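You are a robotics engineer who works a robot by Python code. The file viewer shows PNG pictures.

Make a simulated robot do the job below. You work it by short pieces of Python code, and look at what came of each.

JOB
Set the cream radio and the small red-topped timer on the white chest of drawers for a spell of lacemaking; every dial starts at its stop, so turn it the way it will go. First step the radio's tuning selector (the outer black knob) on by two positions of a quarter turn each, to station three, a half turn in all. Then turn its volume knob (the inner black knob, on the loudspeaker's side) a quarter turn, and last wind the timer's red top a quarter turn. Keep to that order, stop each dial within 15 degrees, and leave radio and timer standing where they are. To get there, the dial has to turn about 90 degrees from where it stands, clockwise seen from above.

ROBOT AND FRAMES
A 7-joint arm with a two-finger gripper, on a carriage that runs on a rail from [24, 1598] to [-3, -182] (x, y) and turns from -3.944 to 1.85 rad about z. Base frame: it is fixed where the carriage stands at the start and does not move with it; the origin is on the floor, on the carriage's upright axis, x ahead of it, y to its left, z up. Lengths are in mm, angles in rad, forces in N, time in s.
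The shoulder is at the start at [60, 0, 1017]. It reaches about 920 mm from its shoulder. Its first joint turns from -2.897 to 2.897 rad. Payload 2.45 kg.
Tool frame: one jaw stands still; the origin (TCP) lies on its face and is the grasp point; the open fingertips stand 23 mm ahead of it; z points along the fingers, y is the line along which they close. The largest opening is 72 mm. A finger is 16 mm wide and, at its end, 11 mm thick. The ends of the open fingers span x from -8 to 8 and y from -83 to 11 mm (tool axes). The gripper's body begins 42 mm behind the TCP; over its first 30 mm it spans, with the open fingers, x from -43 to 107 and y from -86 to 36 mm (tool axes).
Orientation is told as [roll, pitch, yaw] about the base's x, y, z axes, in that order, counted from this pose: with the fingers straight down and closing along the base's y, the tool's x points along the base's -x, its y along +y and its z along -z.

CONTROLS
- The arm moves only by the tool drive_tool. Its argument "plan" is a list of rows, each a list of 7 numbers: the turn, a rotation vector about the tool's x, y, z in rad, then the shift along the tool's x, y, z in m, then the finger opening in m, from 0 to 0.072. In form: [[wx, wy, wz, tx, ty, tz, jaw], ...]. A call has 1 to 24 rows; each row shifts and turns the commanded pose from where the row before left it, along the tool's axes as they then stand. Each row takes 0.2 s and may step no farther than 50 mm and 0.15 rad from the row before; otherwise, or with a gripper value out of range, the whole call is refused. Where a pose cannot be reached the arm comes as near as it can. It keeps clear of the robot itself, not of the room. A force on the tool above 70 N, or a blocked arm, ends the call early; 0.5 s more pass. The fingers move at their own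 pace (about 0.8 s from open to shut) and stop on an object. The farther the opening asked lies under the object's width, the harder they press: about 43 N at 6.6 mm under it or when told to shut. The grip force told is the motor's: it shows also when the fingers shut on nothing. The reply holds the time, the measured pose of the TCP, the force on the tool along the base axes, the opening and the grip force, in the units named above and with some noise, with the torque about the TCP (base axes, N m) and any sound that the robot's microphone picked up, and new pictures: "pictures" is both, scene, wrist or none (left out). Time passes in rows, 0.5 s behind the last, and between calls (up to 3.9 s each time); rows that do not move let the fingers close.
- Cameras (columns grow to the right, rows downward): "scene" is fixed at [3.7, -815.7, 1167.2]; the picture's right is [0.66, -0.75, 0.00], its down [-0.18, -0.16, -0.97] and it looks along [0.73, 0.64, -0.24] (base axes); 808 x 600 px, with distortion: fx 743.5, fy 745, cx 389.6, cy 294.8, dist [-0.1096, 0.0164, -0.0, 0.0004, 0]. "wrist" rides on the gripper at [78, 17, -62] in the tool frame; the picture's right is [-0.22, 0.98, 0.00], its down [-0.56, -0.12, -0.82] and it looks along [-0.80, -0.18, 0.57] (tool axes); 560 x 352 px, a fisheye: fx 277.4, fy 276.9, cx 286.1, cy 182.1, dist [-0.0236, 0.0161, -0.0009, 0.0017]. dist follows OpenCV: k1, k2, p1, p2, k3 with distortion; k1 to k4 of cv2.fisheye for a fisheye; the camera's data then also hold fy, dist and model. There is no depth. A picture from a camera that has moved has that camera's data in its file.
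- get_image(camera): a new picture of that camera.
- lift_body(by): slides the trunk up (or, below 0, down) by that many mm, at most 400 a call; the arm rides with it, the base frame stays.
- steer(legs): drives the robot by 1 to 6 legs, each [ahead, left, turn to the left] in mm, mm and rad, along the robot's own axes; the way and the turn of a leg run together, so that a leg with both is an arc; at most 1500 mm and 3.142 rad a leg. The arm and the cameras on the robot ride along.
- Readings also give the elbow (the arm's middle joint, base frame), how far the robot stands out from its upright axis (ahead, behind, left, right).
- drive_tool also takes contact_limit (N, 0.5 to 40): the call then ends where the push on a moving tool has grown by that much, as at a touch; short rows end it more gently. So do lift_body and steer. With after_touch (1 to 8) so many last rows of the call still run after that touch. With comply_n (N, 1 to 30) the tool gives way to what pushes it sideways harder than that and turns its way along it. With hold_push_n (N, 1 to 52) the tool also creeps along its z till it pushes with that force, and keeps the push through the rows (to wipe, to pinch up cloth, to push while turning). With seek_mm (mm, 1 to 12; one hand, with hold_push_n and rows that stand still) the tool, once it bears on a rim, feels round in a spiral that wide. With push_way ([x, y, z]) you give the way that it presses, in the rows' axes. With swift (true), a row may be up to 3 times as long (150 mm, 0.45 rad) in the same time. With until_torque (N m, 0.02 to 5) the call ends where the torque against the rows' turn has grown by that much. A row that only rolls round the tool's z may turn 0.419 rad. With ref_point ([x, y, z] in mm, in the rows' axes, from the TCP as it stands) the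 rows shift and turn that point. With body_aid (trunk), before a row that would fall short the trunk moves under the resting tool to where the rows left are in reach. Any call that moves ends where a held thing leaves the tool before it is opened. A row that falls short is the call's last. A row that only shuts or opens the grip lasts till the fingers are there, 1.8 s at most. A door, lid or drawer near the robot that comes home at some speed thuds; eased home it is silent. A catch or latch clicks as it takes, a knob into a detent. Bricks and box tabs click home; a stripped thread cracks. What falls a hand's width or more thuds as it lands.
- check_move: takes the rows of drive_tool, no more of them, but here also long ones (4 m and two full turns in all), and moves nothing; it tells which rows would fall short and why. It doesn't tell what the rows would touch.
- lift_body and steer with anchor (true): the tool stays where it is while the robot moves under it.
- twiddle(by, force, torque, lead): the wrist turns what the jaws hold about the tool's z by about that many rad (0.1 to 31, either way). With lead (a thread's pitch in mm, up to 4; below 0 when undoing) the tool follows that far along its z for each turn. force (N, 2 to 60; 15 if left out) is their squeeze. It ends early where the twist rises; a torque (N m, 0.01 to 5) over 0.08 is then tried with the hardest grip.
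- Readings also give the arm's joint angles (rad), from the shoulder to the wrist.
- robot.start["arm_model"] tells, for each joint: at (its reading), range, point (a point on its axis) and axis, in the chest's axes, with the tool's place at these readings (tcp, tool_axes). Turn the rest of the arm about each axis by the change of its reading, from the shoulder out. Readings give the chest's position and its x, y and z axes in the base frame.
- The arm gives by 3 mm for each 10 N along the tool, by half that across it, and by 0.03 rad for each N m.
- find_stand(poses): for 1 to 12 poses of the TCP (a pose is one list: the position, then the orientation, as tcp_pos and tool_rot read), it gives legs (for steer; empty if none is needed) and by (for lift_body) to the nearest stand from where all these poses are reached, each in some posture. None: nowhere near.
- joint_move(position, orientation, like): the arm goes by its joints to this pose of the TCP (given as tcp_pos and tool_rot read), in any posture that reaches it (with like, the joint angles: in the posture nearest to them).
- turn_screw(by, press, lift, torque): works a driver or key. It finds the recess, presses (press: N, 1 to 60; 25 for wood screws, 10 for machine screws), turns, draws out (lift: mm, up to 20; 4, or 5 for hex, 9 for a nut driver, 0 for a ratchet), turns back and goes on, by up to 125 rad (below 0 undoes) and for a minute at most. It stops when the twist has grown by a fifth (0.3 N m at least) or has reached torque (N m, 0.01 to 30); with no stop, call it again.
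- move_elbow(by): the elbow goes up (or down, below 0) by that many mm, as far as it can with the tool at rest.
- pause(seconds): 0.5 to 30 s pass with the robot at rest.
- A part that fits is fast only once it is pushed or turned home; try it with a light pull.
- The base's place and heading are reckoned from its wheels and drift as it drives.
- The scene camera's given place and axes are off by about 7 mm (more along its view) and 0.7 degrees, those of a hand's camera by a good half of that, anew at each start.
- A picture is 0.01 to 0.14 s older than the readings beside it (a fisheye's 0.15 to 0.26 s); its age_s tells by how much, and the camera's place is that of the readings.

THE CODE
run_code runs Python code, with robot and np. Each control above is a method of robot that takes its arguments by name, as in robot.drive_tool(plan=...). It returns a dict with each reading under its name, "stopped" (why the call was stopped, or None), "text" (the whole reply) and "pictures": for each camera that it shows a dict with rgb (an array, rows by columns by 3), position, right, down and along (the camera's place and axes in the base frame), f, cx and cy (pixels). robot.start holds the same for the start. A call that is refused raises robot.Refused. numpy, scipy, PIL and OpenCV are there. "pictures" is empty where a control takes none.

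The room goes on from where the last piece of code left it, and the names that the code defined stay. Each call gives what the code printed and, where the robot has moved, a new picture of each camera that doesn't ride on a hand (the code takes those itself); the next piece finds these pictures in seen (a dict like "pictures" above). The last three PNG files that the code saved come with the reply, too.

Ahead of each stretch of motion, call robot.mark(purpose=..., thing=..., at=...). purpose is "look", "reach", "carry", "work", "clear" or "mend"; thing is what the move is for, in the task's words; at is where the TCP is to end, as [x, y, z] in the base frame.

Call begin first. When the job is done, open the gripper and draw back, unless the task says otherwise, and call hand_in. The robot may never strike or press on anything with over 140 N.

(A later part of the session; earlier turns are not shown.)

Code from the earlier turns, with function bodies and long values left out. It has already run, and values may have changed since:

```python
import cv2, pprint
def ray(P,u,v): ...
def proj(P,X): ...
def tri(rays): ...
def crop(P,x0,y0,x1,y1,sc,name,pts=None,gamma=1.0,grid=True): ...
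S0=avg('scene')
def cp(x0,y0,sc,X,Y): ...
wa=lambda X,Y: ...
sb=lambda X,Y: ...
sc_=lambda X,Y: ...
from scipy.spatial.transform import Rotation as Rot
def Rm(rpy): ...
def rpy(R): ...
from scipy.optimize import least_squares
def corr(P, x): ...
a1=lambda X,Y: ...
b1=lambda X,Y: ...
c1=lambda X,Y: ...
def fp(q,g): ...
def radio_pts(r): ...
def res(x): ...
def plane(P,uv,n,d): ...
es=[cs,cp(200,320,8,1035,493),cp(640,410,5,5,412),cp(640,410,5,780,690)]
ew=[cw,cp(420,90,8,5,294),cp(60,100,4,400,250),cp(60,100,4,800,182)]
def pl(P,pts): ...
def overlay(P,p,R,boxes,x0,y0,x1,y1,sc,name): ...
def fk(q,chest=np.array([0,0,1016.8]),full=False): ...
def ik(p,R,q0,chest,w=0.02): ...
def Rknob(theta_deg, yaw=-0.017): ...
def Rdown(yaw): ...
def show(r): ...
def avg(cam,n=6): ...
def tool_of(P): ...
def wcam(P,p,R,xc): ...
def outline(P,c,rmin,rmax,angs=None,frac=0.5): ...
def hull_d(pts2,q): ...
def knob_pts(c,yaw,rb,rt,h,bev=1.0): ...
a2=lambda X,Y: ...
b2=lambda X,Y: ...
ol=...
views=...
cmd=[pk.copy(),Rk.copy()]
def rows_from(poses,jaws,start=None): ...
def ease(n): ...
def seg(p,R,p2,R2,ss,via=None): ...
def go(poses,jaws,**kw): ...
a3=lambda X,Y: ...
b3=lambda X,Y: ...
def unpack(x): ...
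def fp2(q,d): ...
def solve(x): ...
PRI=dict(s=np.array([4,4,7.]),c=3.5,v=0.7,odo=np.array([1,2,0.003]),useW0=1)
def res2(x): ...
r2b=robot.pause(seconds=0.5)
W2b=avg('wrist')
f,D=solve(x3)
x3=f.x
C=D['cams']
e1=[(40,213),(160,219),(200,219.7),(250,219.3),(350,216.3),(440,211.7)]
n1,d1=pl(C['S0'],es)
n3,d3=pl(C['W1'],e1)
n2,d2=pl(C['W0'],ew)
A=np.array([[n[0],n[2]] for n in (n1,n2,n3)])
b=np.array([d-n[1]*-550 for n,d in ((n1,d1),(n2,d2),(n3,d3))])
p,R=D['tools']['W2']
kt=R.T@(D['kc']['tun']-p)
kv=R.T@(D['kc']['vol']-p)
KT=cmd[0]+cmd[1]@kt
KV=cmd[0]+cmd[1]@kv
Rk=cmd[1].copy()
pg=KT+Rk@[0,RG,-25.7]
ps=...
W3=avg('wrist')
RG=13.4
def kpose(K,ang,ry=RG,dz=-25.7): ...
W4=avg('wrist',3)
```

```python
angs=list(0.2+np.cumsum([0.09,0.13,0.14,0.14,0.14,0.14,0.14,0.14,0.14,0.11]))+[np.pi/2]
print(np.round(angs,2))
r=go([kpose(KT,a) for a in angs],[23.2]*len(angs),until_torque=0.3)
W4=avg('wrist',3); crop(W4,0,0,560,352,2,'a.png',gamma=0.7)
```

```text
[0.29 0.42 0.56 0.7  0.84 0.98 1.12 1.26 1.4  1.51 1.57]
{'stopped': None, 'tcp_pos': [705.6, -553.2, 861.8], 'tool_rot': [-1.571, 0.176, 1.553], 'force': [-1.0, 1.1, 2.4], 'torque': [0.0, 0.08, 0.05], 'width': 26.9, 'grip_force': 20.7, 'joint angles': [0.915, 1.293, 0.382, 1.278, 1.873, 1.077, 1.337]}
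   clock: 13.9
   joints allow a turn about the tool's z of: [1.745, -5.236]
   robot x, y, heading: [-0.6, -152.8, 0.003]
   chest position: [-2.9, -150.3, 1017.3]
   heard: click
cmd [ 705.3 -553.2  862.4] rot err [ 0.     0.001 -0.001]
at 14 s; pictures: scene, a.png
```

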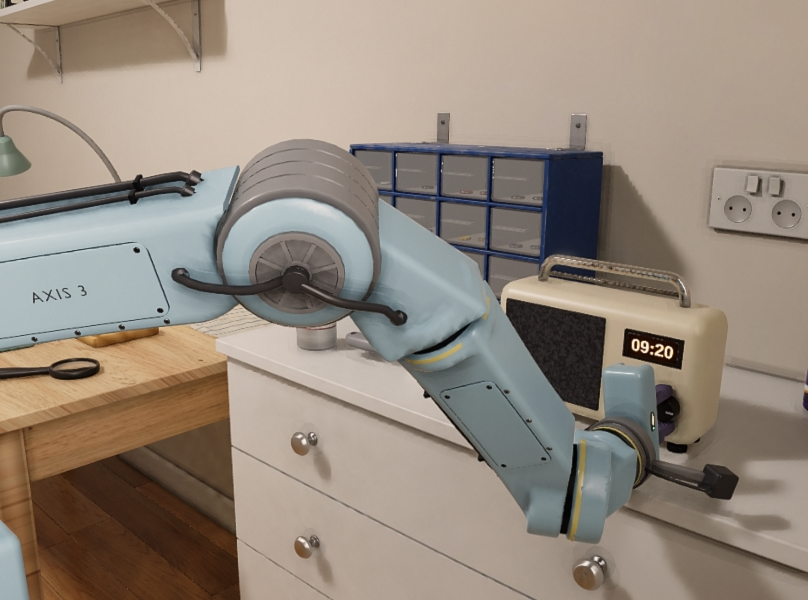

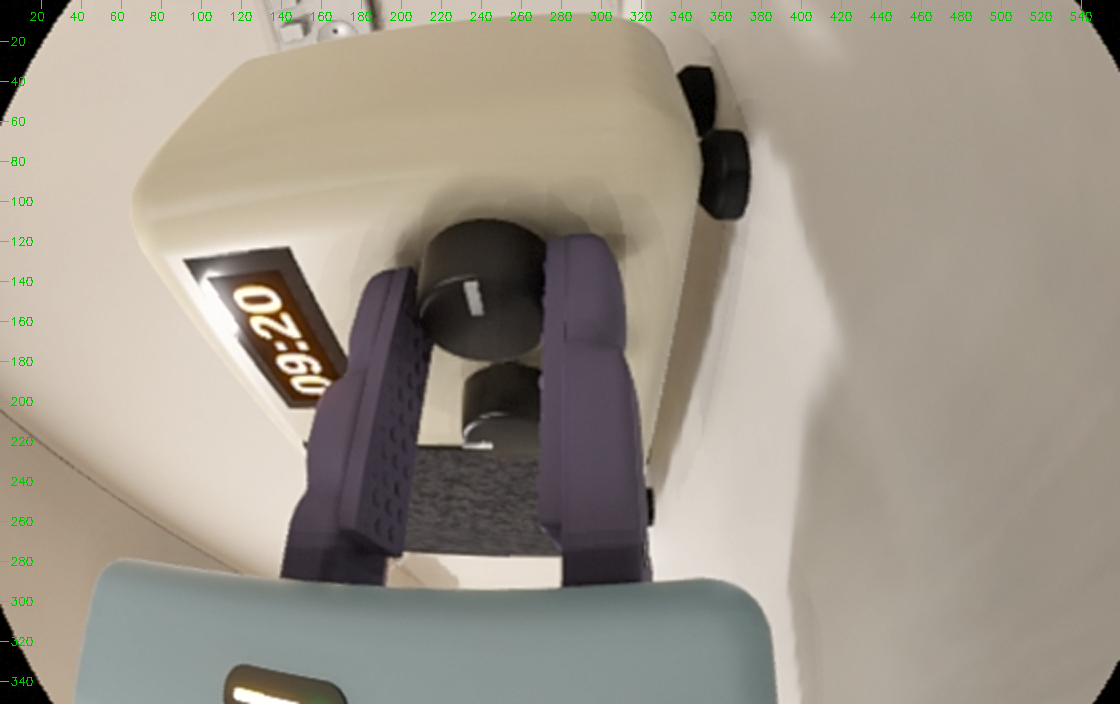

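```python
H=np.pi/2
robot.mark(purpose='reach',thing="radio's tuning selector",at=[float(v) for v in kpose(KT,0)[0]])
back=H-np.cumsum([0.07,0.13]+[0.147]*8+[0.125]); 
ps=[kpose(KT,H,14.2),kpose(KT,H,16)]+[kpose(KT,a,16.3) for a in back]+[kpose(KT,0,15),kpose(KT,0,13.6),kpose(KT,0),kpose(KT,0),kpose(KT,0)]
js=[33,33]+[33]*len(back)+[33,23.2,23.2,23.2,23.2]
r=go(ps,js)
W5=avg('wrist',3); crop(W5,100,0,380,260,4,'a.png',gamma=0.7)
```

```text
{'stopped': None, 'tcp_pos': [703.9, -565.1, 877.0], 'tool_rot': [1.588, 1.397, -1.573], 'force': [-0.2, -0.6, 0.4], 'torque': [0.02, -0.02, -0.04], 'width': 26.9, 'grip_force': 20.9, 'joint angles': [0.81, 1.246, 0.162, 1.258, 1.916, 1.199, -0.129]}
   clock: 18.1
   mean force: [0.43, -0.79, 0.84]
   joints allow a turn about the tool's z of: [3.142, -3.665]
   robot x, y, heading: [-0.6, -152.9, 0.003]
   chest position: [-2.7, -150.5, 1017.3]
cmd [ 705.1 -564.   877.9] rot err [-0.002  0.003  0.001]
at 18 s; pictures: scene, a.png
```

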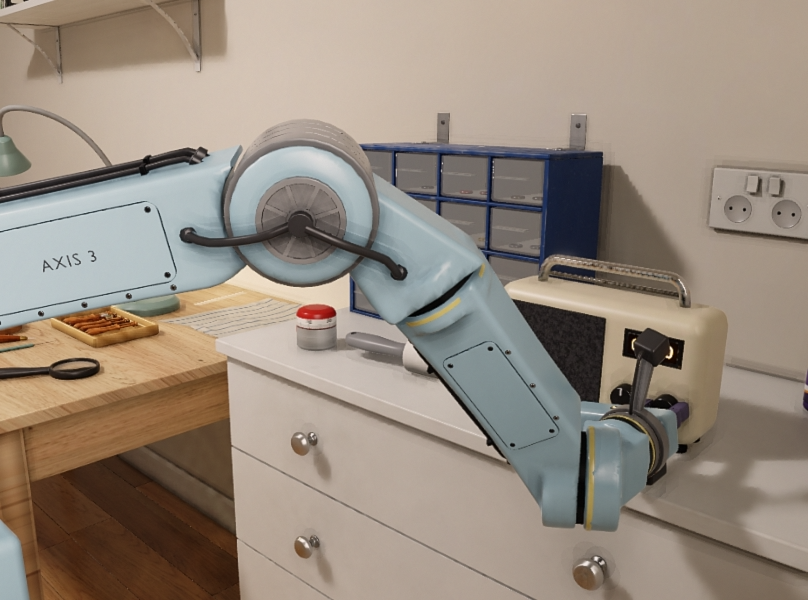

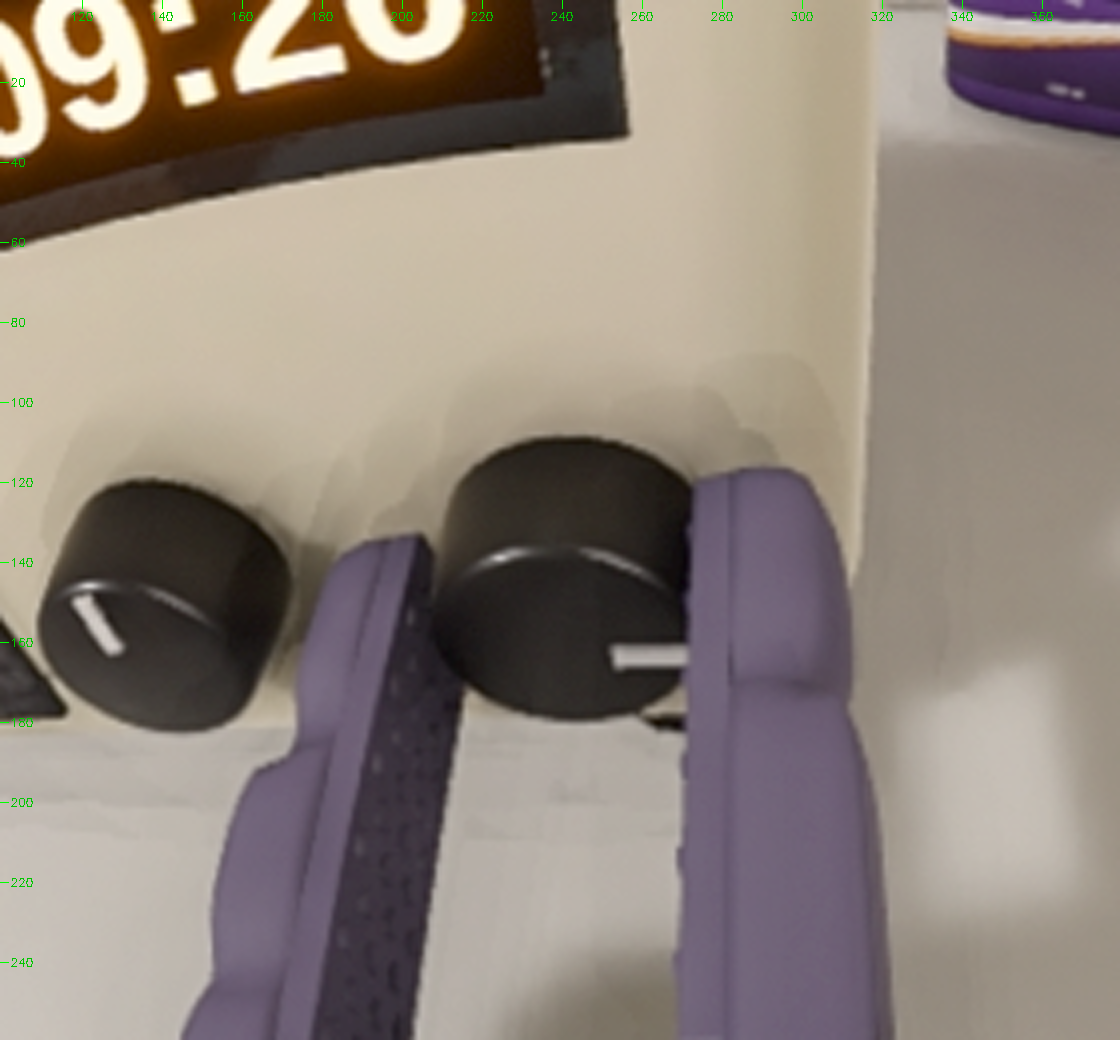

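```python
fwd=list(np.cumsum([0.06,0.12]+[0.145]*8+[0.12,0.075]))+[H]; print(np.round(fwd,3))
robot.mark(purpose='work',thing="radio's tuning selector",at=[float(v) for v in kpose(KT,H)[0]])
r=go([kpose(KT,a) for a in fwd],[23.2]*len(fwd),until_torque=0.3)
W6=avg('wrist',3); crop(W6,100,0,380,260,4,'a.png',gamma=0.7)
```

```text
[0.06  0.18  0.325 0.47  0.615 0.76  0.905 1.05  1.195 1.34  1.46  1.535 1.571]
{'stopped': None, 'tcp_pos': [705.1, -553.4, 862.1], 'tool_rot': [-1.569, 0.176, 1.549], 'force': [0.9, 2.2, 2.5], 'torque': [-0.04, 0.08, 0.02], 'width': 26.9, 'grip_force': 21.2, 'joint angles': [0.916, 1.293, 0.384, 1.279, 1.873, 1.077, 1.335]}
   clock: 21.0
   joints allow a turn about the tool's z of: [1.745, -5.236]
   robot x, y, heading: [-0.6, -152.8, 0.003]
   chest position: [-2.8, -150.2, 1017.3]
   heard: click
cmd [ 705.3 -553.2  862.4] rot err [-0.003  0.005 -0.001]
at 21 s; pictures: scene, a.png
```

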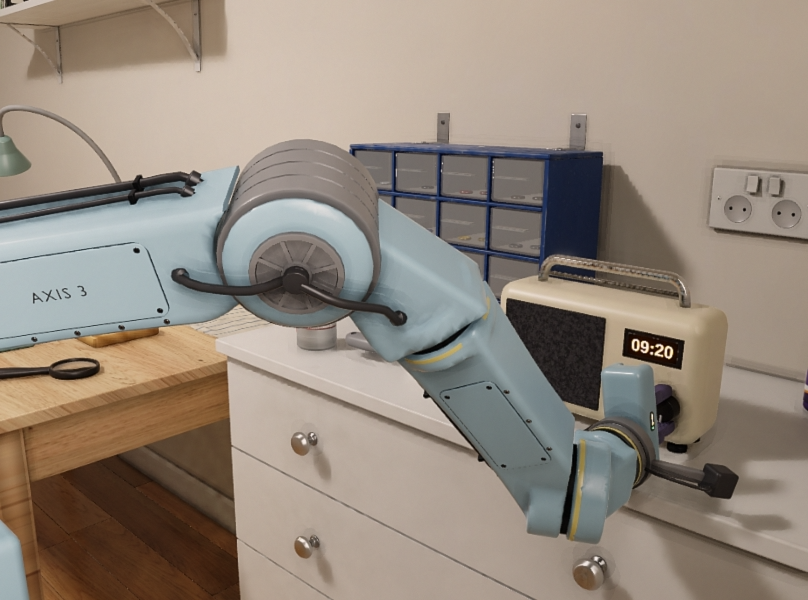

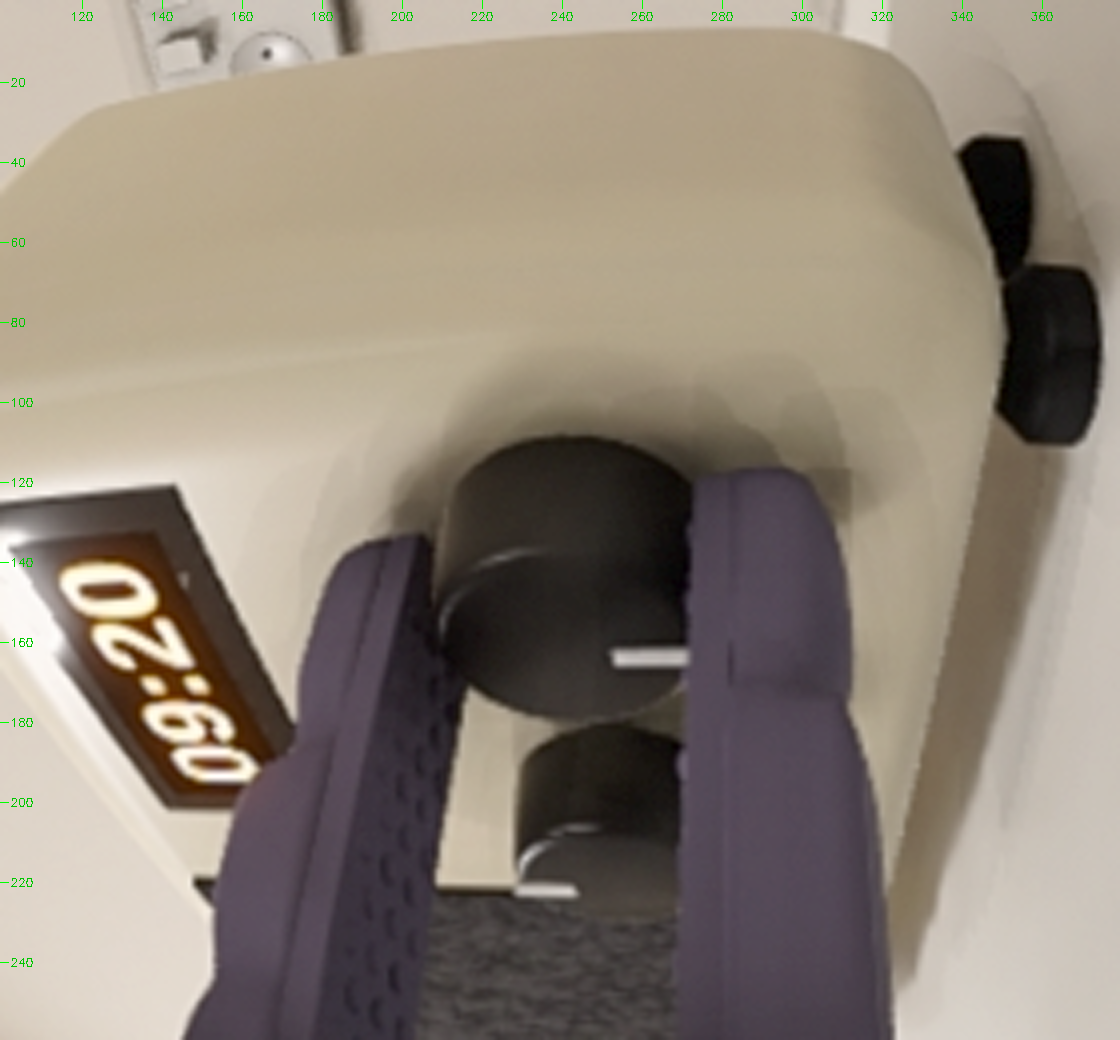

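```python
KV2=KV+[0,0.05,0.2]
robot.mark(purpose='reach',thing="radio's volume knob",at=[float(v) for v in kpose(KV2,0)[0]])
ps=[kpose(KT,H,14.2),kpose(KT,H,16),kpose(KT,H-0.04,16.3,-32),kpose(KT,H-0.15,16.3,-41)]
an=np.r_[H-0.15-0.147*np.arange(1,9),0.11,0.03]
ss=np.array([0.03,0.12,0.27,0.44,0.61,0.77,0.89,0.97,1,1]); dz=[-46,-48,-49,-49,-49,-48,-47,-45,-40,-32]
ps+=[kpose(KT+(KV2-KT)*s,a,16.3,z) for s,a,z in zip(ss,an,dz)]
js=[33]*len(ps)
ps+=[kpose(KV2,0,15.5,-26.7),kpose(KV2,0,13.8),kpose(KV2,0),kpose(KV2,0),kpose(KV2,0)]; js+=[33,23.2,23.2,23.2,23.2]
print(len(ps),max(np.linalg.norm(x[:3]) for x in rows_from(ps,js)))
r=go(ps,js)
W7=avg('wrist',3); crop(W7,100,0,380,260,4,'a.png',gamma=0.7)
```

```text
19 0.14700000000000019
{'stopped': None, 'tcp_pos': [705.7, -519.4, 876.1], 'tool_rot': [1.574, 1.397, -1.583], 'force': [-0.2, 0.9, 0.2], 'torque': [-0.02, 0.07, 0.26], 'width': 26.9, 'grip_force': 21.0, 'joint angles': [0.763, 1.194, 0.168, 1.405, 1.995, 1.253, -0.258]}
   clock: 25.1
   mean force: [-0.63, -0.46, 0.2]
   joints allow a turn about the tool's z of: [4.887, -3.665]
   robot x, y, heading: [-0.6, -152.9, 0.003]
   chest position: [-2.7, -150.5, 1017.3]
cmd [ 705.7 -517.2  878. ] rot err [0.002 0.001 0.001]
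at 25 s; pictures: scene, a.png
```

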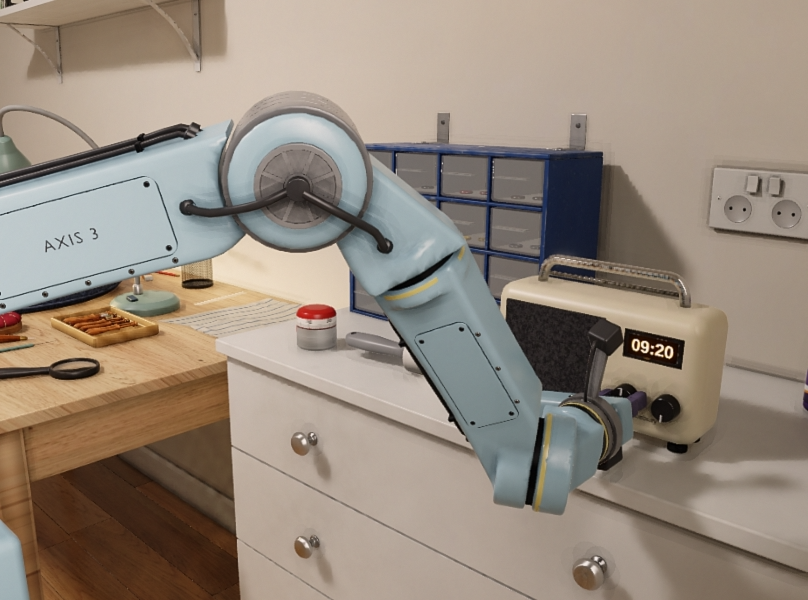

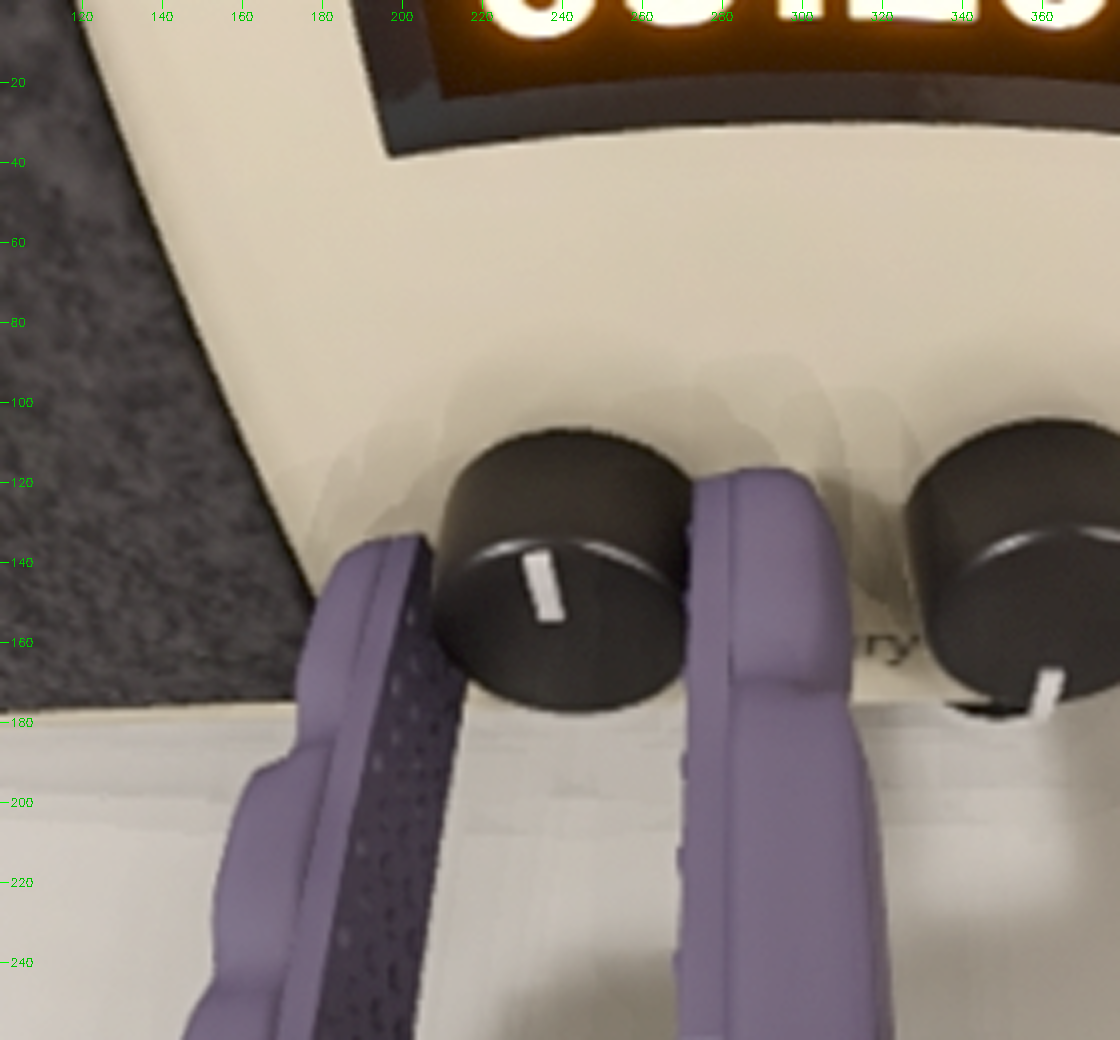

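```python
def shift(A,B,box):
    x0,y0,x1,y1=box
    a=A['rgb'][y0:y1,x0:x1].astype(np.float32).mean(2); b=B['rgb'][y0:y1,x0:x1].astype(np.float32).mean(2)
    M=np.eye(2,3,dtype=np.float32); cc,M=cv2.findTransformECC(a,b,M,cv2.MOTION_TRANSLATION,(3,100,1e-6),None,3); return M[:,2].round(2),round(cc,3)
S7=avg('scene')
for nm,b in dict(handleL=(532,248,580,285),handleR=(655,262,700,312),disp=(630,322,692,375),foot=(660,432,705,460),grille=(497,290,540,330),socket=(705,160,800,240)).items(): print(nm,shift(S0,S7,b))
# radio pose in the hand from the wrist pictures
for nm,WW in (('W3',W3),('W5',W5),('W7',W7)):
    Q=wcam(WW,np.zeros(3),np.eye(3),D['xc'])
    o=outline(WW,(243,144),26,44,angs=list(range(60,130,8))+list(range(215,315,8)))
    k=D['k']
    def rr(x):
        a=np.linspace(0,2*np.pi,72,endpoint=False); Cc=np.c_[np.cos(a),np.sin(a),0*a]; c=np.array(x); z=np.array([0,0,1.])
        return hull_d(proj(Q,np.r_[c+k[3]*Cc,c-z*(k[5]-1)+k[4]*Cc,c-z*k[5]+(k[4]-1)*Cc]),o)
    f=least_squares(rr,[0,-13.4,25.7]); print(nm,f.x.round(2),np.abs(f.fun).max().round(2))
```

```text
handleL (array([0.03, 0.11], dtype=float32), 0.98)
handleR (array([ 0.27, -0.07], dtype=float32), 0.952)
disp (array([0.22, 0.01], dtype=float32), 0.995)
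foot (array([ 0.2 , -0.09], dtype=float32), 0.933)
grille (array([ 0.23, -0.09], dtype=float32), 0.978)
socket (array([-0.  , -0.01], dtype=float32), 0.999)
W3 [  0.6  -13.47  24.04] 4.38
W5 [  1.07 -13.43  23.87] 4.7
W7 [  0.65 -14.19  25.61] 0.23
at 25 s; pictures: none, as the robot has not moved
```

```python
robot.mark(purpose='work',thing="radio's volume knob",at=[float(v) for v in kpose(KV2,H)[0]])
r=go([kpose(KV2,a) for a in (0.03,0.08,0.14,0.2)],[23.2]*4,until_torque=0.2)
W8=avg('wrist',3); crop(W8,100,0,380,260,4,'a.png',gamma=0.7)
def white(P,box):
    x0,y0,x1,y1=box; g=P['rgb'][y0:y1,x0:x1].astype(float).mean(2); m=g>0.5*(g.max()+np.median(g)); v,u=np.nonzero(m); return round(u.mean()+x0,1),round(v.mean()+y0,1)
print(white(W7,(222,138,255,165)),white(W8,(222,138,255,165)))
```

```text
{'stopped': None, 'tcp_pos': [705.3, -518.6, 873.8], 'tool_rot': [-1.473, 1.546, 1.656], 'force': [-0.4, 0.0, -0.3], 'torque': [-0.06, 0.06, -0.03], 'width': 26.9, 'grip_force': 20.6, 'joint angles': [0.784, 1.203, 0.202, 1.403, 1.986, 1.23, -0.072]}
   clock: 26.3
   joints allow a turn about the tool's z of: [4.538, -3.84]
   robot x, y, heading: [-0.6, -152.8, 0.003]
   chest position: [-2.6, -150.4, 1017.3]
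cmd [ 705.7 -517.4  875.4] rot err [ 0.005 -0.003 -0.001]
(np.float64(235.4), np.float64(146.0)) (np.float64(235.2), np.float64(146.0))
at 26 s; pictures: scene, a.png
```

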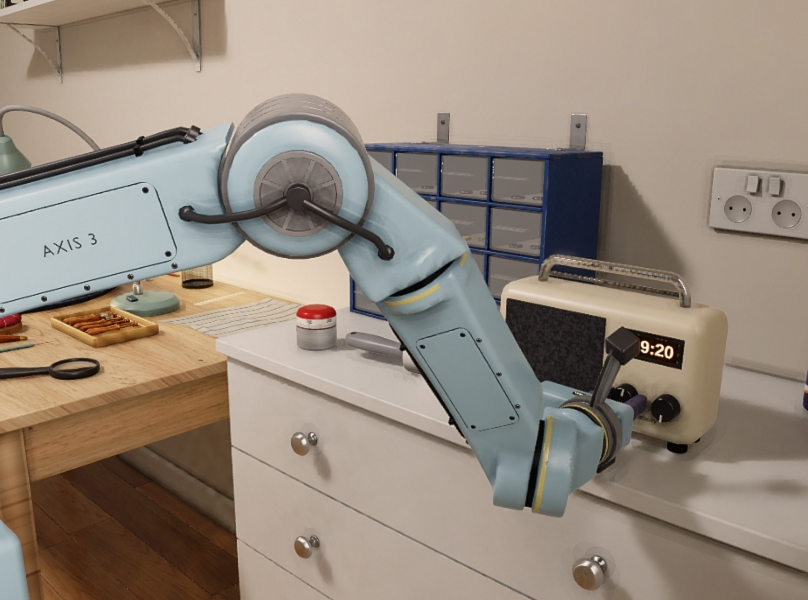

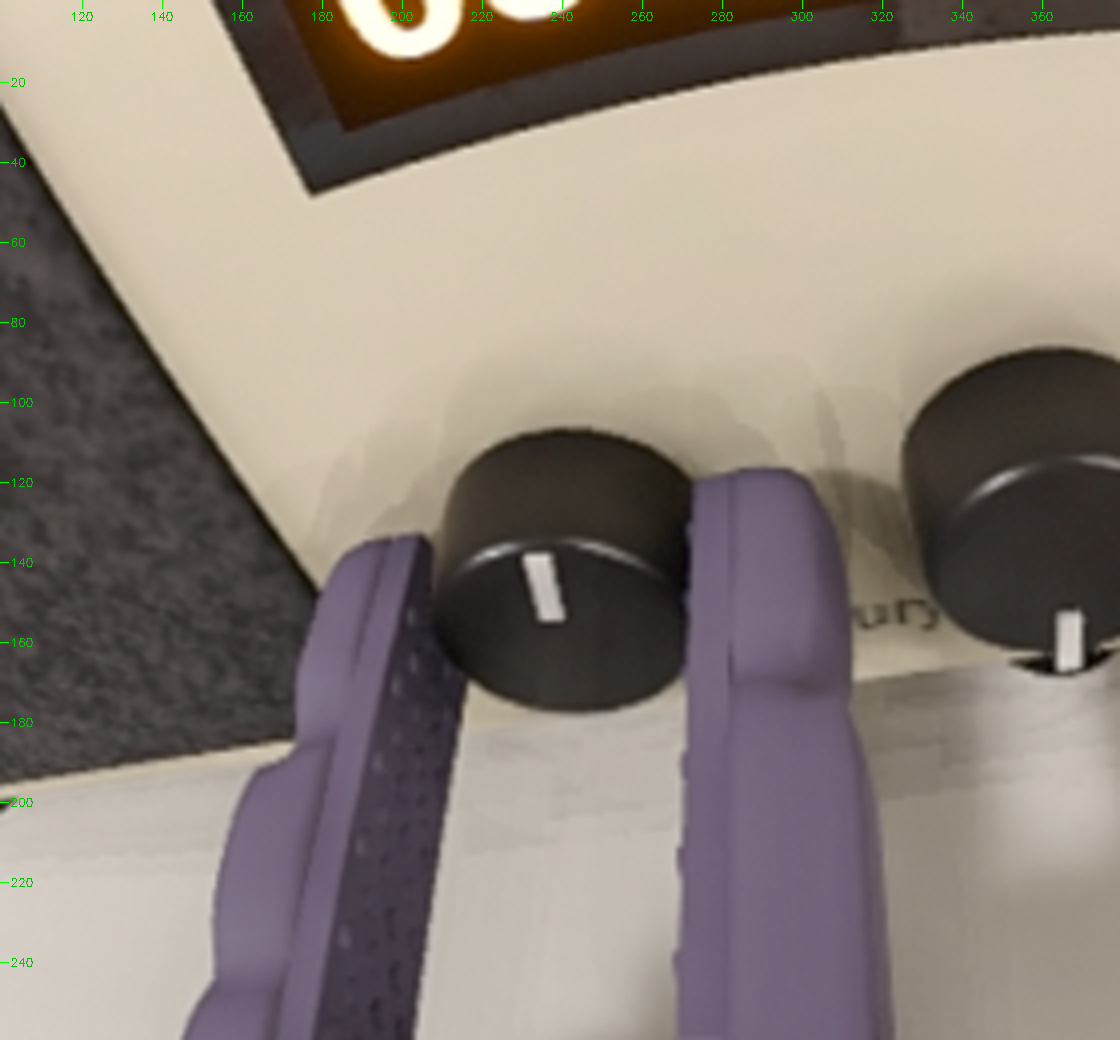

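```python
r=go([kpose(KV2,a) for a in angs],[23.2]*len(angs),until_torque=0.3); r9=r
W9=avg('wrist',3); crop(W9,100,0,380,260,4,'a.png',gamma=0.7)
print(white(W9,(222,138,255,165)))
```

```text
{'stopped': None, 'tcp_pos': [706.6, -507.1, 862.0], 'tool_rot': [-1.573, 0.173, 1.558], 'force': [-1.0, 2.3, 0.9], 'torque': [-0.06, -0.08, 0.02], 'width': 26.9, 'grip_force': 20.8, 'joint angles': [0.911, 1.264, 0.445, 1.419, 1.958, 1.103, 1.171]}
   clock: 28.8
   joints allow a turn about the tool's z of: [3.316, -5.236]
   robot x, y, heading: [-0.6, -152.8, 0.003]
   chest position: [-2.7, -150.3, 1017.3]
   heard: click
cmd [ 705.9 -506.3  862.5] rot err [ 0.003 -0.004  0.002]
(np.float64(235.7), np.float64(146.2))
at 29 s; pictures: scene, a.png
```

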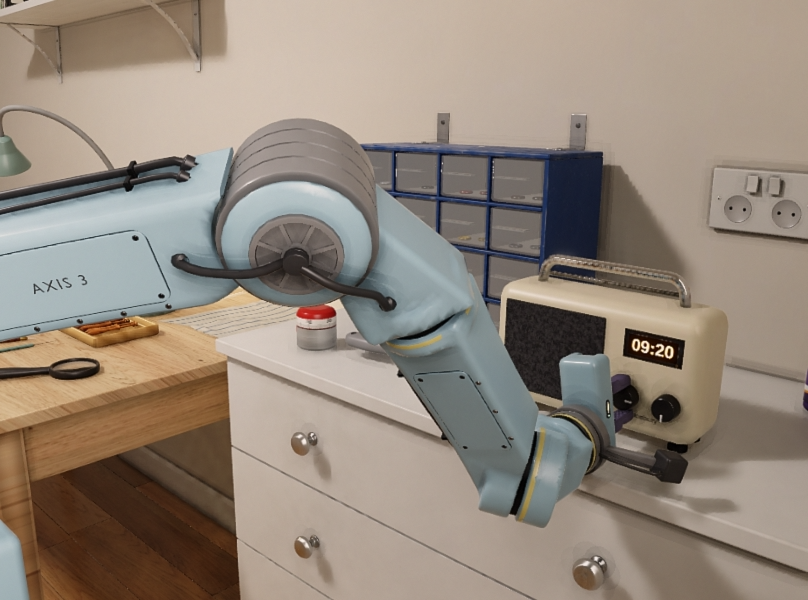

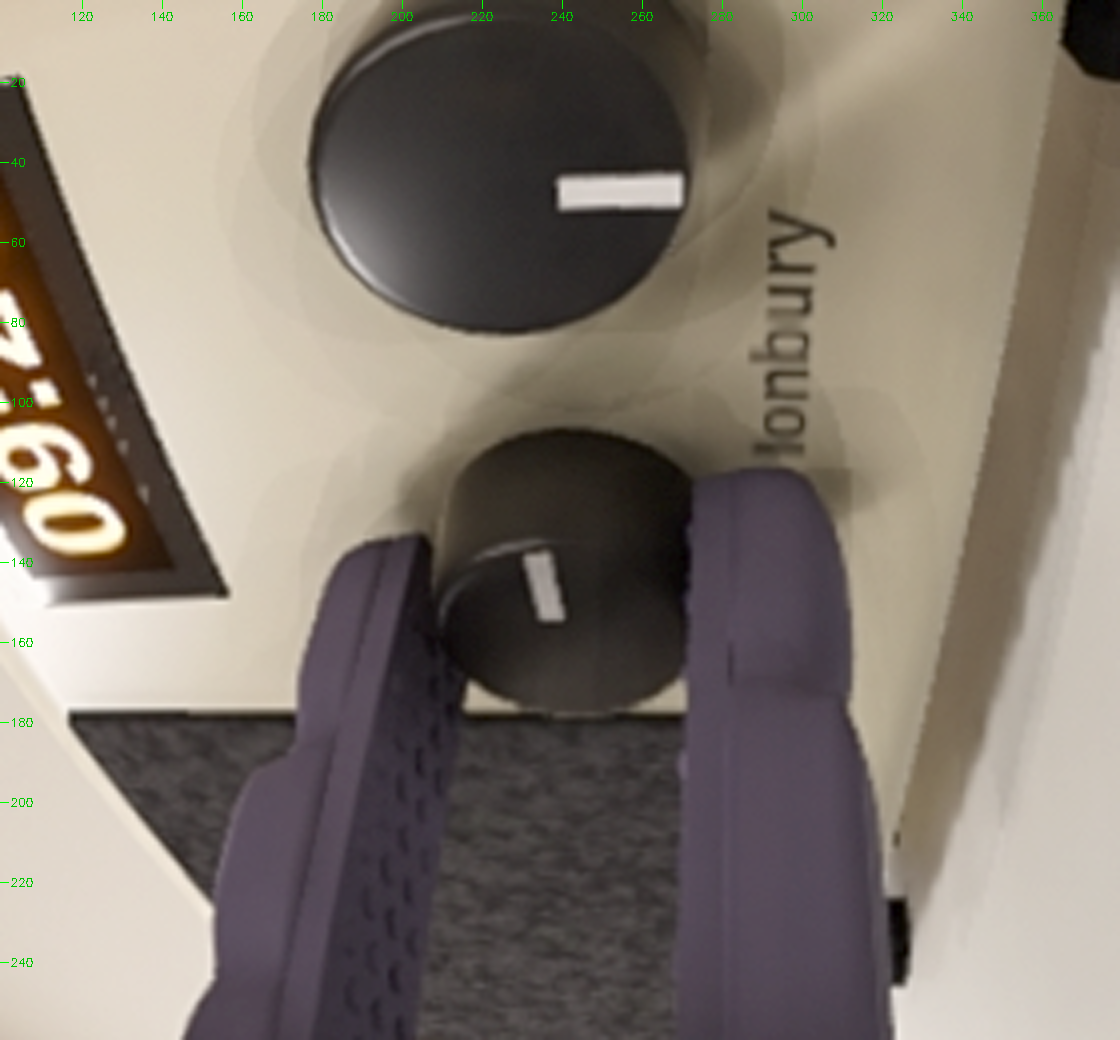

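```python
C=D['cams']
c0=lambda X,Y: cp(280,290,12,X,Y); w0=lambda X,Y: cp(455,125,12,X,Y)
# points on the outer outline, on the seam and on the red top's lower edge
sil_S=[c0(197,300),c0(677,290),c0(200,400),c0(679,400),c0(204,560),c0(684,560),c0(205,640),c0(686,630)]
seam_S=[c0(230,445),c0(300,463),c0(400,473),c0(500,469),c0(600,450),c0(650,434)]
red_S=[c0(230,322),c0(300,343),c0(400,353),c0(500,351),c0(600,336),c0(650,318)]
bot_S=[c0(250,695),c0(340,720),c0(440,728),c0(540,720),c0(620,700)]
seam_W=[w0(325,510),w0(380,440),w0(450,392),w0(510,368)]
red_W=[w0(380,555),w0(440,495),w0(520,455),w0(590,442)]
sil_W=[w0(258,430),w0(318,545),w0(352,605),w0(530,255),w0(595,375),w0(640,455)]
bot_W=[w0(275,335),w0(340,260),w0(420,228)]
def circ(c,z,r,n=360):
    a=np.linspace(0,2*np.pi,n,endpoint=False); return np.c_[c[0]+r*np.cos(a),c[1]+r*np.sin(a),z+0*a]
def d_circ(P,c,z,r,q): return hull_d(proj(P,circ(c,z,r,120)),np.array(q))
def d_cyl(P,c,z0,z1,r,q): return hull_d(proj(P,np.r_[circ(c,z0,r,120),circ(c,z1,r,120)]),np.array(q))
def rt(x):
    c=x[:2]; r,zb,zs,zr=x[2:6]
    return np.r_[d_cyl(C['S0'],c,zb,zr+5,r,sil_S),d_circ(C['S0'],c,zs,r,seam_S),d_circ(C['S0'],c,zr,r,red_S),d_circ(C['S0'],c,zb,r-1,bot_S),
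                 d_cyl(C['W0'],c,zb,zr+5,r,sil_W),d_circ(C['W0'],c,zs,r,seam_W),d_circ(C['W0'],c,zr,r,red_W),d_circ(C['W0'],c,zb,r-1,bot_W)]
f=least_squares(rt,[740,0,30,820,852,866]); tm=f.x; print(tm.round(1),f.fun.round(1))
o,d=ray(C['S0'],*c0(437,207)); print('top',(o+d*np.linalg.norm(tm[:2]-o[:2])/np.linalg.norm(d[:2])).round(1))
ch=np.array([-2.3,-150,1017]); qn=np.array(r9['joint angles'])
pr,Rr=kpose(KV2+[0,8,45],H-0.35,16,-110); qr,e=ik(pr,Rr,qn,ch,0.003); print(qr.round(2))
for ps_ in (70,-20):
    R=Rdown(np.radians(ps_)); q,e=ik(np.r_[tm[:2],880]+R@[0,30,0],R,np.array([-0.25,1.05,0,1,-0.3,1.3,-1.3]),ch,0.002); print(ps_,q.round(2),round(e,2))
Rt=Rdown(np.radians(70)); pt=np.r_[tm[:2],965]+Rt@[0,36,0]; qt,e=ik(pt,Rt,np.array([-0.25,1.0,0,1,-0.3,1.3,-1.3]),ch,0.002); print(qt.round(2),e)
Rp=None; tot=0
for s in np.linspace(0,1,11):
    p,R,pts=fk(qr+(qt-qr)*s,ch,True); 
    if Rp is not None: tot+=np.linalg.norm(Rot.from_matrix(Rp.T@R).as_rotvec())
    Rp=R; print(round(s,2),p.round(0),R[:,2].round(2),R[:,0].round(2),(p+R@[0,-83,23]).round(0),(p+R@[100,17,-62]).round(0),round(tot,2))
```

```text
[740.8   5.1  30.8 820.7 854.2 869.8] [-0.1 -0.  -0.1  0.1 -0.1  0.3 -0.1  0.5  0.1 -0.1 -0.1 -0.1 -0.3 -0.1 -0.3 -0.1 -0.1  0.   0.1  0.1 -0.3 -0.1  0.1  0.1  0.1  0.2 -0.4 -1.  -0.   0.1  0.3
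  0.   0.1  0.3  0.5 -0.2  0.2  0.1  0.1 -0.3  0.4  0.1]
top [740.9   5.  880.6]
[1.02 1.07 0.4  1.75 1.92 1.27 0.72]
70 [-0.25  1.06 -0.02  1.01 -0.34  1.26 -1.33] 0.0
-20 [-0.34  1.24 -0.3   0.62 -0.16  1.55  0.05] 0.0
[-0.26  0.95 -0.03  0.97 -0.39  1.45 -1.4 ] 5.4030715909265974e-05
0.0 [ 621. -503.  907.] [ 1.   -0.02 -0.  ] [-0.01 -0.87  0.5 ] [ 645. -461.  979.] [ 558. -597.  942.] 0
0.1 [ 663. -430.  921.] [0.97 0.26 0.01] [ 0.15 -0.58  0.8 ] [ 667. -360.  972.] [ 621. -518.  990.] 0.49
0.2 [ 689. -354.  929.] [ 0.86  0.52 -0.03] [ 0.16 -0.2   0.97] [ 667. -273.  949.] [ 660. -420. 1024.] 0.97
0.3 [ 702. -281.  931.] [ 0.69  0.72 -0.12] [-0.01  0.18  0.98] [ 657. -209.  918.] [ 671. -319. 1040.] 1.46
0.4 [ 704. -215.  928.] [ 0.48  0.84 -0.26] [-0.3   0.43  0.85] [ 647. -168.  885.] [ 659. -230. 1037.] 1.95
0.5 [ 701. -158.  923.] [ 0.27  0.87 -0.42] [-0.62  0.48  0.62] [ 646. -146.  858.] [ 635. -162. 1022.] 2.44
0.6 [ 695. -112.  918.] [ 0.08  0.81 -0.58] [-0.88  0.33  0.34] [ 658. -134.  844.] [ 610. -121. 1001.] 2.94
0.7 [692. -74. 917.] [-0.06  0.66 -0.75] [-1.    0.01  0.09] [ 685. -121.  845.] [ 597. -102.  983.] 3.43
0.8 [692. -43. 923.] [-0.12  0.46 -0.88] [-0.92 -0.38 -0.07] [720. -99. 863.] [601. -95. 978.] 3.91
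0.9 [698. -14. 938.] [-0.1   0.23 -0.97] [-0.68 -0.72 -0.1 ] [756. -63. 897.] [623. -89. 992.] 4.39
1.0 [707.  17. 965.] [ 0.  0. -1.] [-0.34 -0.94 -0.  ] [785. -11. 942.] [ 657.  -71. 1027.] 4.86
at 29 s; pictures: none, as the robot has not moved
```

```python
for ps_ in (150,135,120,105,90,60,45,30,15):
    R=Rdown(np.radians(ps_)); q,e=ik(np.r_[tm[:2],880]+R@[0,30,0],R,np.array([-0.1,1.05,0.3,1,2.5,-1.3,1.3]),ch,0.002); print(ps_,q.round(2),round(e,2),fk(q,ch,True)[2][3].round(0))
pr,Rr=kpose(KV2+[0,15,70],H,16,-105); qr,e=ik(pr,Rr,qn,ch,0.003); print(qr.round(2))
Rt=Rdown(np.radians(130)); pt=np.r_[tm[:2],975]+Rt@[0,36,0]; qt,e=ik(pt,Rt,np.array([-0.05,1.0,0.35,1,2.45,-1.3,0.8]),ch,0.002); print(qt.round(2),e)
Rp=None; tot=0
for s in np.linspace(0,1,11):
    p,R,pts=fk(qr+(qt-qr)*s,ch,True); 
    if Rp is not None: tot+=np.linalg.norm(Rot.from_matrix(Rp.T@R).as_rotvec())
    Rp=R; print(round(s,2),p.round(0),R[:,2].round(2),R[:,0].round(2),(p+R@[0,-83,23]).round(0),(p+R@[0,11,23]).round(0),(p+R@[100,17,-62]).round(0),round(tot,2))
```

```text
150 [ 0.08  1.16  0.7   0.97  2.86 -1.42  1.46] 0.0 [ 443. -157. 1150.]
135 [ 0.08  1.15  0.69  1.01  2.86 -1.4   1.73] 0.0 [ 441. -156. 1157.]
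120 [ 0.07  1.14  0.68  1.04  2.86 -1.38  2.  ] 0.0 [ 439. -154. 1161.]
105 [ 0.06  1.13  0.68  1.05  2.86 -1.38  2.27] 0.0 [ 439. -150. 1162.]
90 [ 0.05  1.13  0.68  1.04  2.86 -1.38  2.54] 0.0 [ 439. -145. 1161.]
60 [ 0.02  1.13  0.65  1.04  2.86 -1.31  3.  ] 0.93 [ 438. -136. 1163.]
45 [ 0.03  1.07  0.57  1.15  2.86 -1.06  3.  ] 3.85 [ 430. -139. 1183.]
30 [ 0.05  1.04  0.54  1.23  2.86 -0.83  3.  ] 6.78 [ 425. -147. 1194.]
15 [ 0.09  1.03  0.55  1.31  2.86 -0.61  3.  ] 9.64 [ 423. -162. 1198.]
[1.04 1.03 0.46 1.79 1.96 1.22 1.06]
[ 0.14  1.08  0.91  0.97  2.86 -1.67  1.95] 0.00023371691724832587
0.0 [ 627. -490.  930.] [ 1.   -0.02 -0.  ] [-0.02 -0.98  0.17] [ 650. -476. 1012.] [ 650. -493.  919.] [ 563. -591.  931.] 0
0.1 [ 676. -448.  919.] [ 0.99  0.06 -0.15] [ 0.09 -0.98  0.2 ] [ 711. -429.  995.] [ 697. -449.  904.] [ 622. -553.  932.] 0.17
0.2 [ 717. -403.  909.] [ 0.95  0.11 -0.31] [ 0.18 -0.96  0.2 ] [ 762. -380.  979.] [ 736. -403.  892.] [ 671. -510.  933.] 0.34
0.3 [ 748. -356.  903.] [ 0.88  0.14 -0.46] [ 0.25 -0.95  0.19] [ 802. -329.  965.] [ 764. -355.  883.] [ 712. -464.  935.] 0.51
0.4 [ 769. -306.  900.] [ 0.79  0.16 -0.59] [ 0.32 -0.94  0.16] [ 831. -276.  952.] [ 782. -306.  878.] [ 743. -415.  940.] 0.68
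0.5 [ 780. -254.  901.] [ 0.68  0.17 -0.71] [ 0.37 -0.92  0.13] [ 848. -221.  942.] [ 789. -254.  877.] [ 764. -363.  947.] 0.84
0.6 [ 781. -202.  907.] [ 0.55  0.17 -0.82] [ 0.42 -0.9   0.09] [ 854. -165.  935.] [ 786. -203.  882.] [ 777. -310.  957.] 1.01
0.7 [ 773. -151.  917.] [ 0.41  0.15 -0.9 ] [ 0.47 -0.88  0.06] [ 848. -110.  933.] [ 774. -152.  892.] [ 782. -256.  972.] 1.17
0.8 [ 758. -102.  932.] [ 0.26  0.12 -0.96] [ 0.52 -0.85  0.03] [832. -57. 934.] [ 755. -105.  907.] [ 780. -204.  990.] 1.34
0.9 [737. -57. 952.] [ 0.12  0.07 -0.99] [ 0.58 -0.82  0.01] [807.  -8. 941.] [731. -62. 927.] [ 773. -153. 1012.] 1.51
1.0 [713. -18. 975.] [ 0.  0. -1.] [ 0.64 -0.77  0.  ] [777.  35. 952.] [705. -25. 952.] [ 765. -106. 1037.] 1.67
at 29 s; pictures: none, as the robot has not moved
```

```python
def bez(P,s):
    P=[np.array(p,float) for p in P]
    while len(P)>1: P=[(1-s)*a+s*b for a,b in zip(P[:-1],P[1:])]
    return P[0]
def track(poses,q0):
    q=q0.copy(); out=[]
    for p,R in poses:
        q,e=ik(p,R,q,ch,0.01); out.append(np.r_[q,e])
    return np.array(out)
pr,Rr=kpose(KV2+[0,5,25],H,16,-85)
for psi in (180,150):
    Rt=Rdown(np.radians(psi)); pt=np.r_[tm[:2],975]+Rt@[0,36,0]
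    w=Rot.from_matrix(Rr.T@Rt).as_rotvec()
    ss=np.arange(1,17)/16
    P=[(bez([pr,pr+[-70,60,90],pt+[-60,-200,40],pt],s),Rr@Rot.from_rotvec(w*s).as_matrix()) for s in ss]
    P=[(pr,Rr)]+P+[(pt-[0,0,95],Rt)]+[(np.r_[tm[:2],880]+Rdown(np.radians(psi-a))@[0,31,0],Rdown(np.radians(psi-a))) for a in (30,60,90)]
    print(psi,np.linalg.norm(w)); print(track(P,qn).round(2))
    print(robot.check_move(plan=rows_from(P,[60]*len(P)))['text'])
```

```text
180 2.0060476618847063
[[ 1.01  1.15  0.45  1.66  1.94  1.21  1.06  0.  ]
 [ 1.01  1.07  0.43  1.73  1.9   1.13  1.1   0.  ]
 [ 0.99  0.99  0.41  1.77  1.85  1.04  1.15  0.  ]
 [ 0.97  0.91  0.39  1.81  1.81  0.94  1.21  0.  ]
 [ 0.93  0.84  0.38  1.83  1.75  0.84  1.29  0.  ]
 [ 0.89  0.78  0.36  1.84  1.67  0.74  1.39  0.  ]
 [ 0.82  0.73  0.35  1.84  1.56  0.65  1.54  0.  ]
 [ 0.73  0.68  0.31  1.82  1.4   0.58  1.73  0.  ]
 [ 0.6   0.65  0.22  1.79  1.2   0.56  1.96  0.  ]
 [ 0.43  0.63  0.09  1.74  0.98  0.58  2.18  0.  ]
 [ 0.26  0.63 -0.04  1.68  0.77  0.65  2.37  0.  ]
 [ 0.1   0.65 -0.15  1.59  0.58  0.74  2.52  0.  ]
 [-0.03  0.69 -0.24  1.49  0.41  0.86  2.63  0.  ]
 [-0.13  0.75 -0.3   1.36  0.26  1.    2.71  0.  ]
 [-0.21  0.83 -0.33  1.21  0.12  1.17  2.74  0.  ]
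 [-0.26  0.93 -0.36  1.02 -0.01  1.38  2.73  0.  ]
 [-0.3   1.06 -0.39  0.76 -0.15  1.64  2.68  0.01]
 [-0.31  1.14 -0.36  0.87 -0.04  1.39  2.76  0.  ]
 [-0.53  1.22 -0.9   0.98  0.44  1.51  3.    0.  ]
 [-0.64  1.66 -1.92  1.04  1.    2.29  3.    0.02]
 [-0.58  1.83 -2.3   1.1   0.93  2.86  3.    9.19]]
every row is in reach
150 1.7570983228104384
[[ 1.01  1.15  0.45  1.66  1.94  1.21  1.06  0.  ]
 [ 1.    1.06  0.43  1.74  1.94  1.12  1.1   0.  ]
 [ 0.99  0.97  0.41  1.8   1.94  1.02  1.15  0.  ]
 [ 0.96  0.89  0.39  1.85  1.94  0.91  1.22  0.  ]
 [ 0.93  0.82  0.39  1.88  1.93  0.79  1.29  0.  ]
 [ 0.89  0.75  0.39  1.9   1.9   0.66  1.4   0.  ]
 [ 0.84  0.7   0.41  1.9   1.84  0.52  1.53  0.  ]
 [ 0.8   0.66  0.44  1.89  1.7   0.37  1.76  0.  ]
 [ 0.64  0.61  0.32  1.87  1.39  0.34  2.14  0.01]
 [ 0.4   0.58  0.1   1.82  1.08  0.41  2.48  0.01]
 [ 0.18  0.58 -0.1   1.76  0.83  0.5   2.74  0.  ]
 [ 0.    0.61 -0.25  1.68  0.62  0.62  2.94  0.  ]
 [-0.19  0.67 -0.44  1.58  0.53  0.8   3.    0.  ]
 [-0.36  0.77 -0.63  1.46  0.48  1.01  3.    0.  ]
 [-0.45  0.87 -0.75  1.32  0.42  1.22  3.    0.  ]
 [-0.49  0.98 -0.83  1.14  0.34  1.44  3.    0.  ]
 [-0.49  1.09 -0.85  0.91  0.23  1.68  3.    0.  ]
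 [-0.52  1.21 -0.88  1.    0.43  1.49  3.    0.  ]
 [-0.64  1.66 -1.92  1.04  1.    2.29  3.    0.02]
 [-0.58  1.83 -2.3   1.1   0.93  2.86  3.    9.19]
 [-0.64  1.79 -2.15  1.18  0.86  2.86  3.   30.78]]
would fall short: row 21 (row 21: joint 5, 7 at its end (1 is at the shoulder); short by 3.0 mm and 0.07 rad; another posture of the arm reaches the last pose; with body_aid the robot looks for a place from which the rows are in reach)
at 29 s; pictures: scene
```

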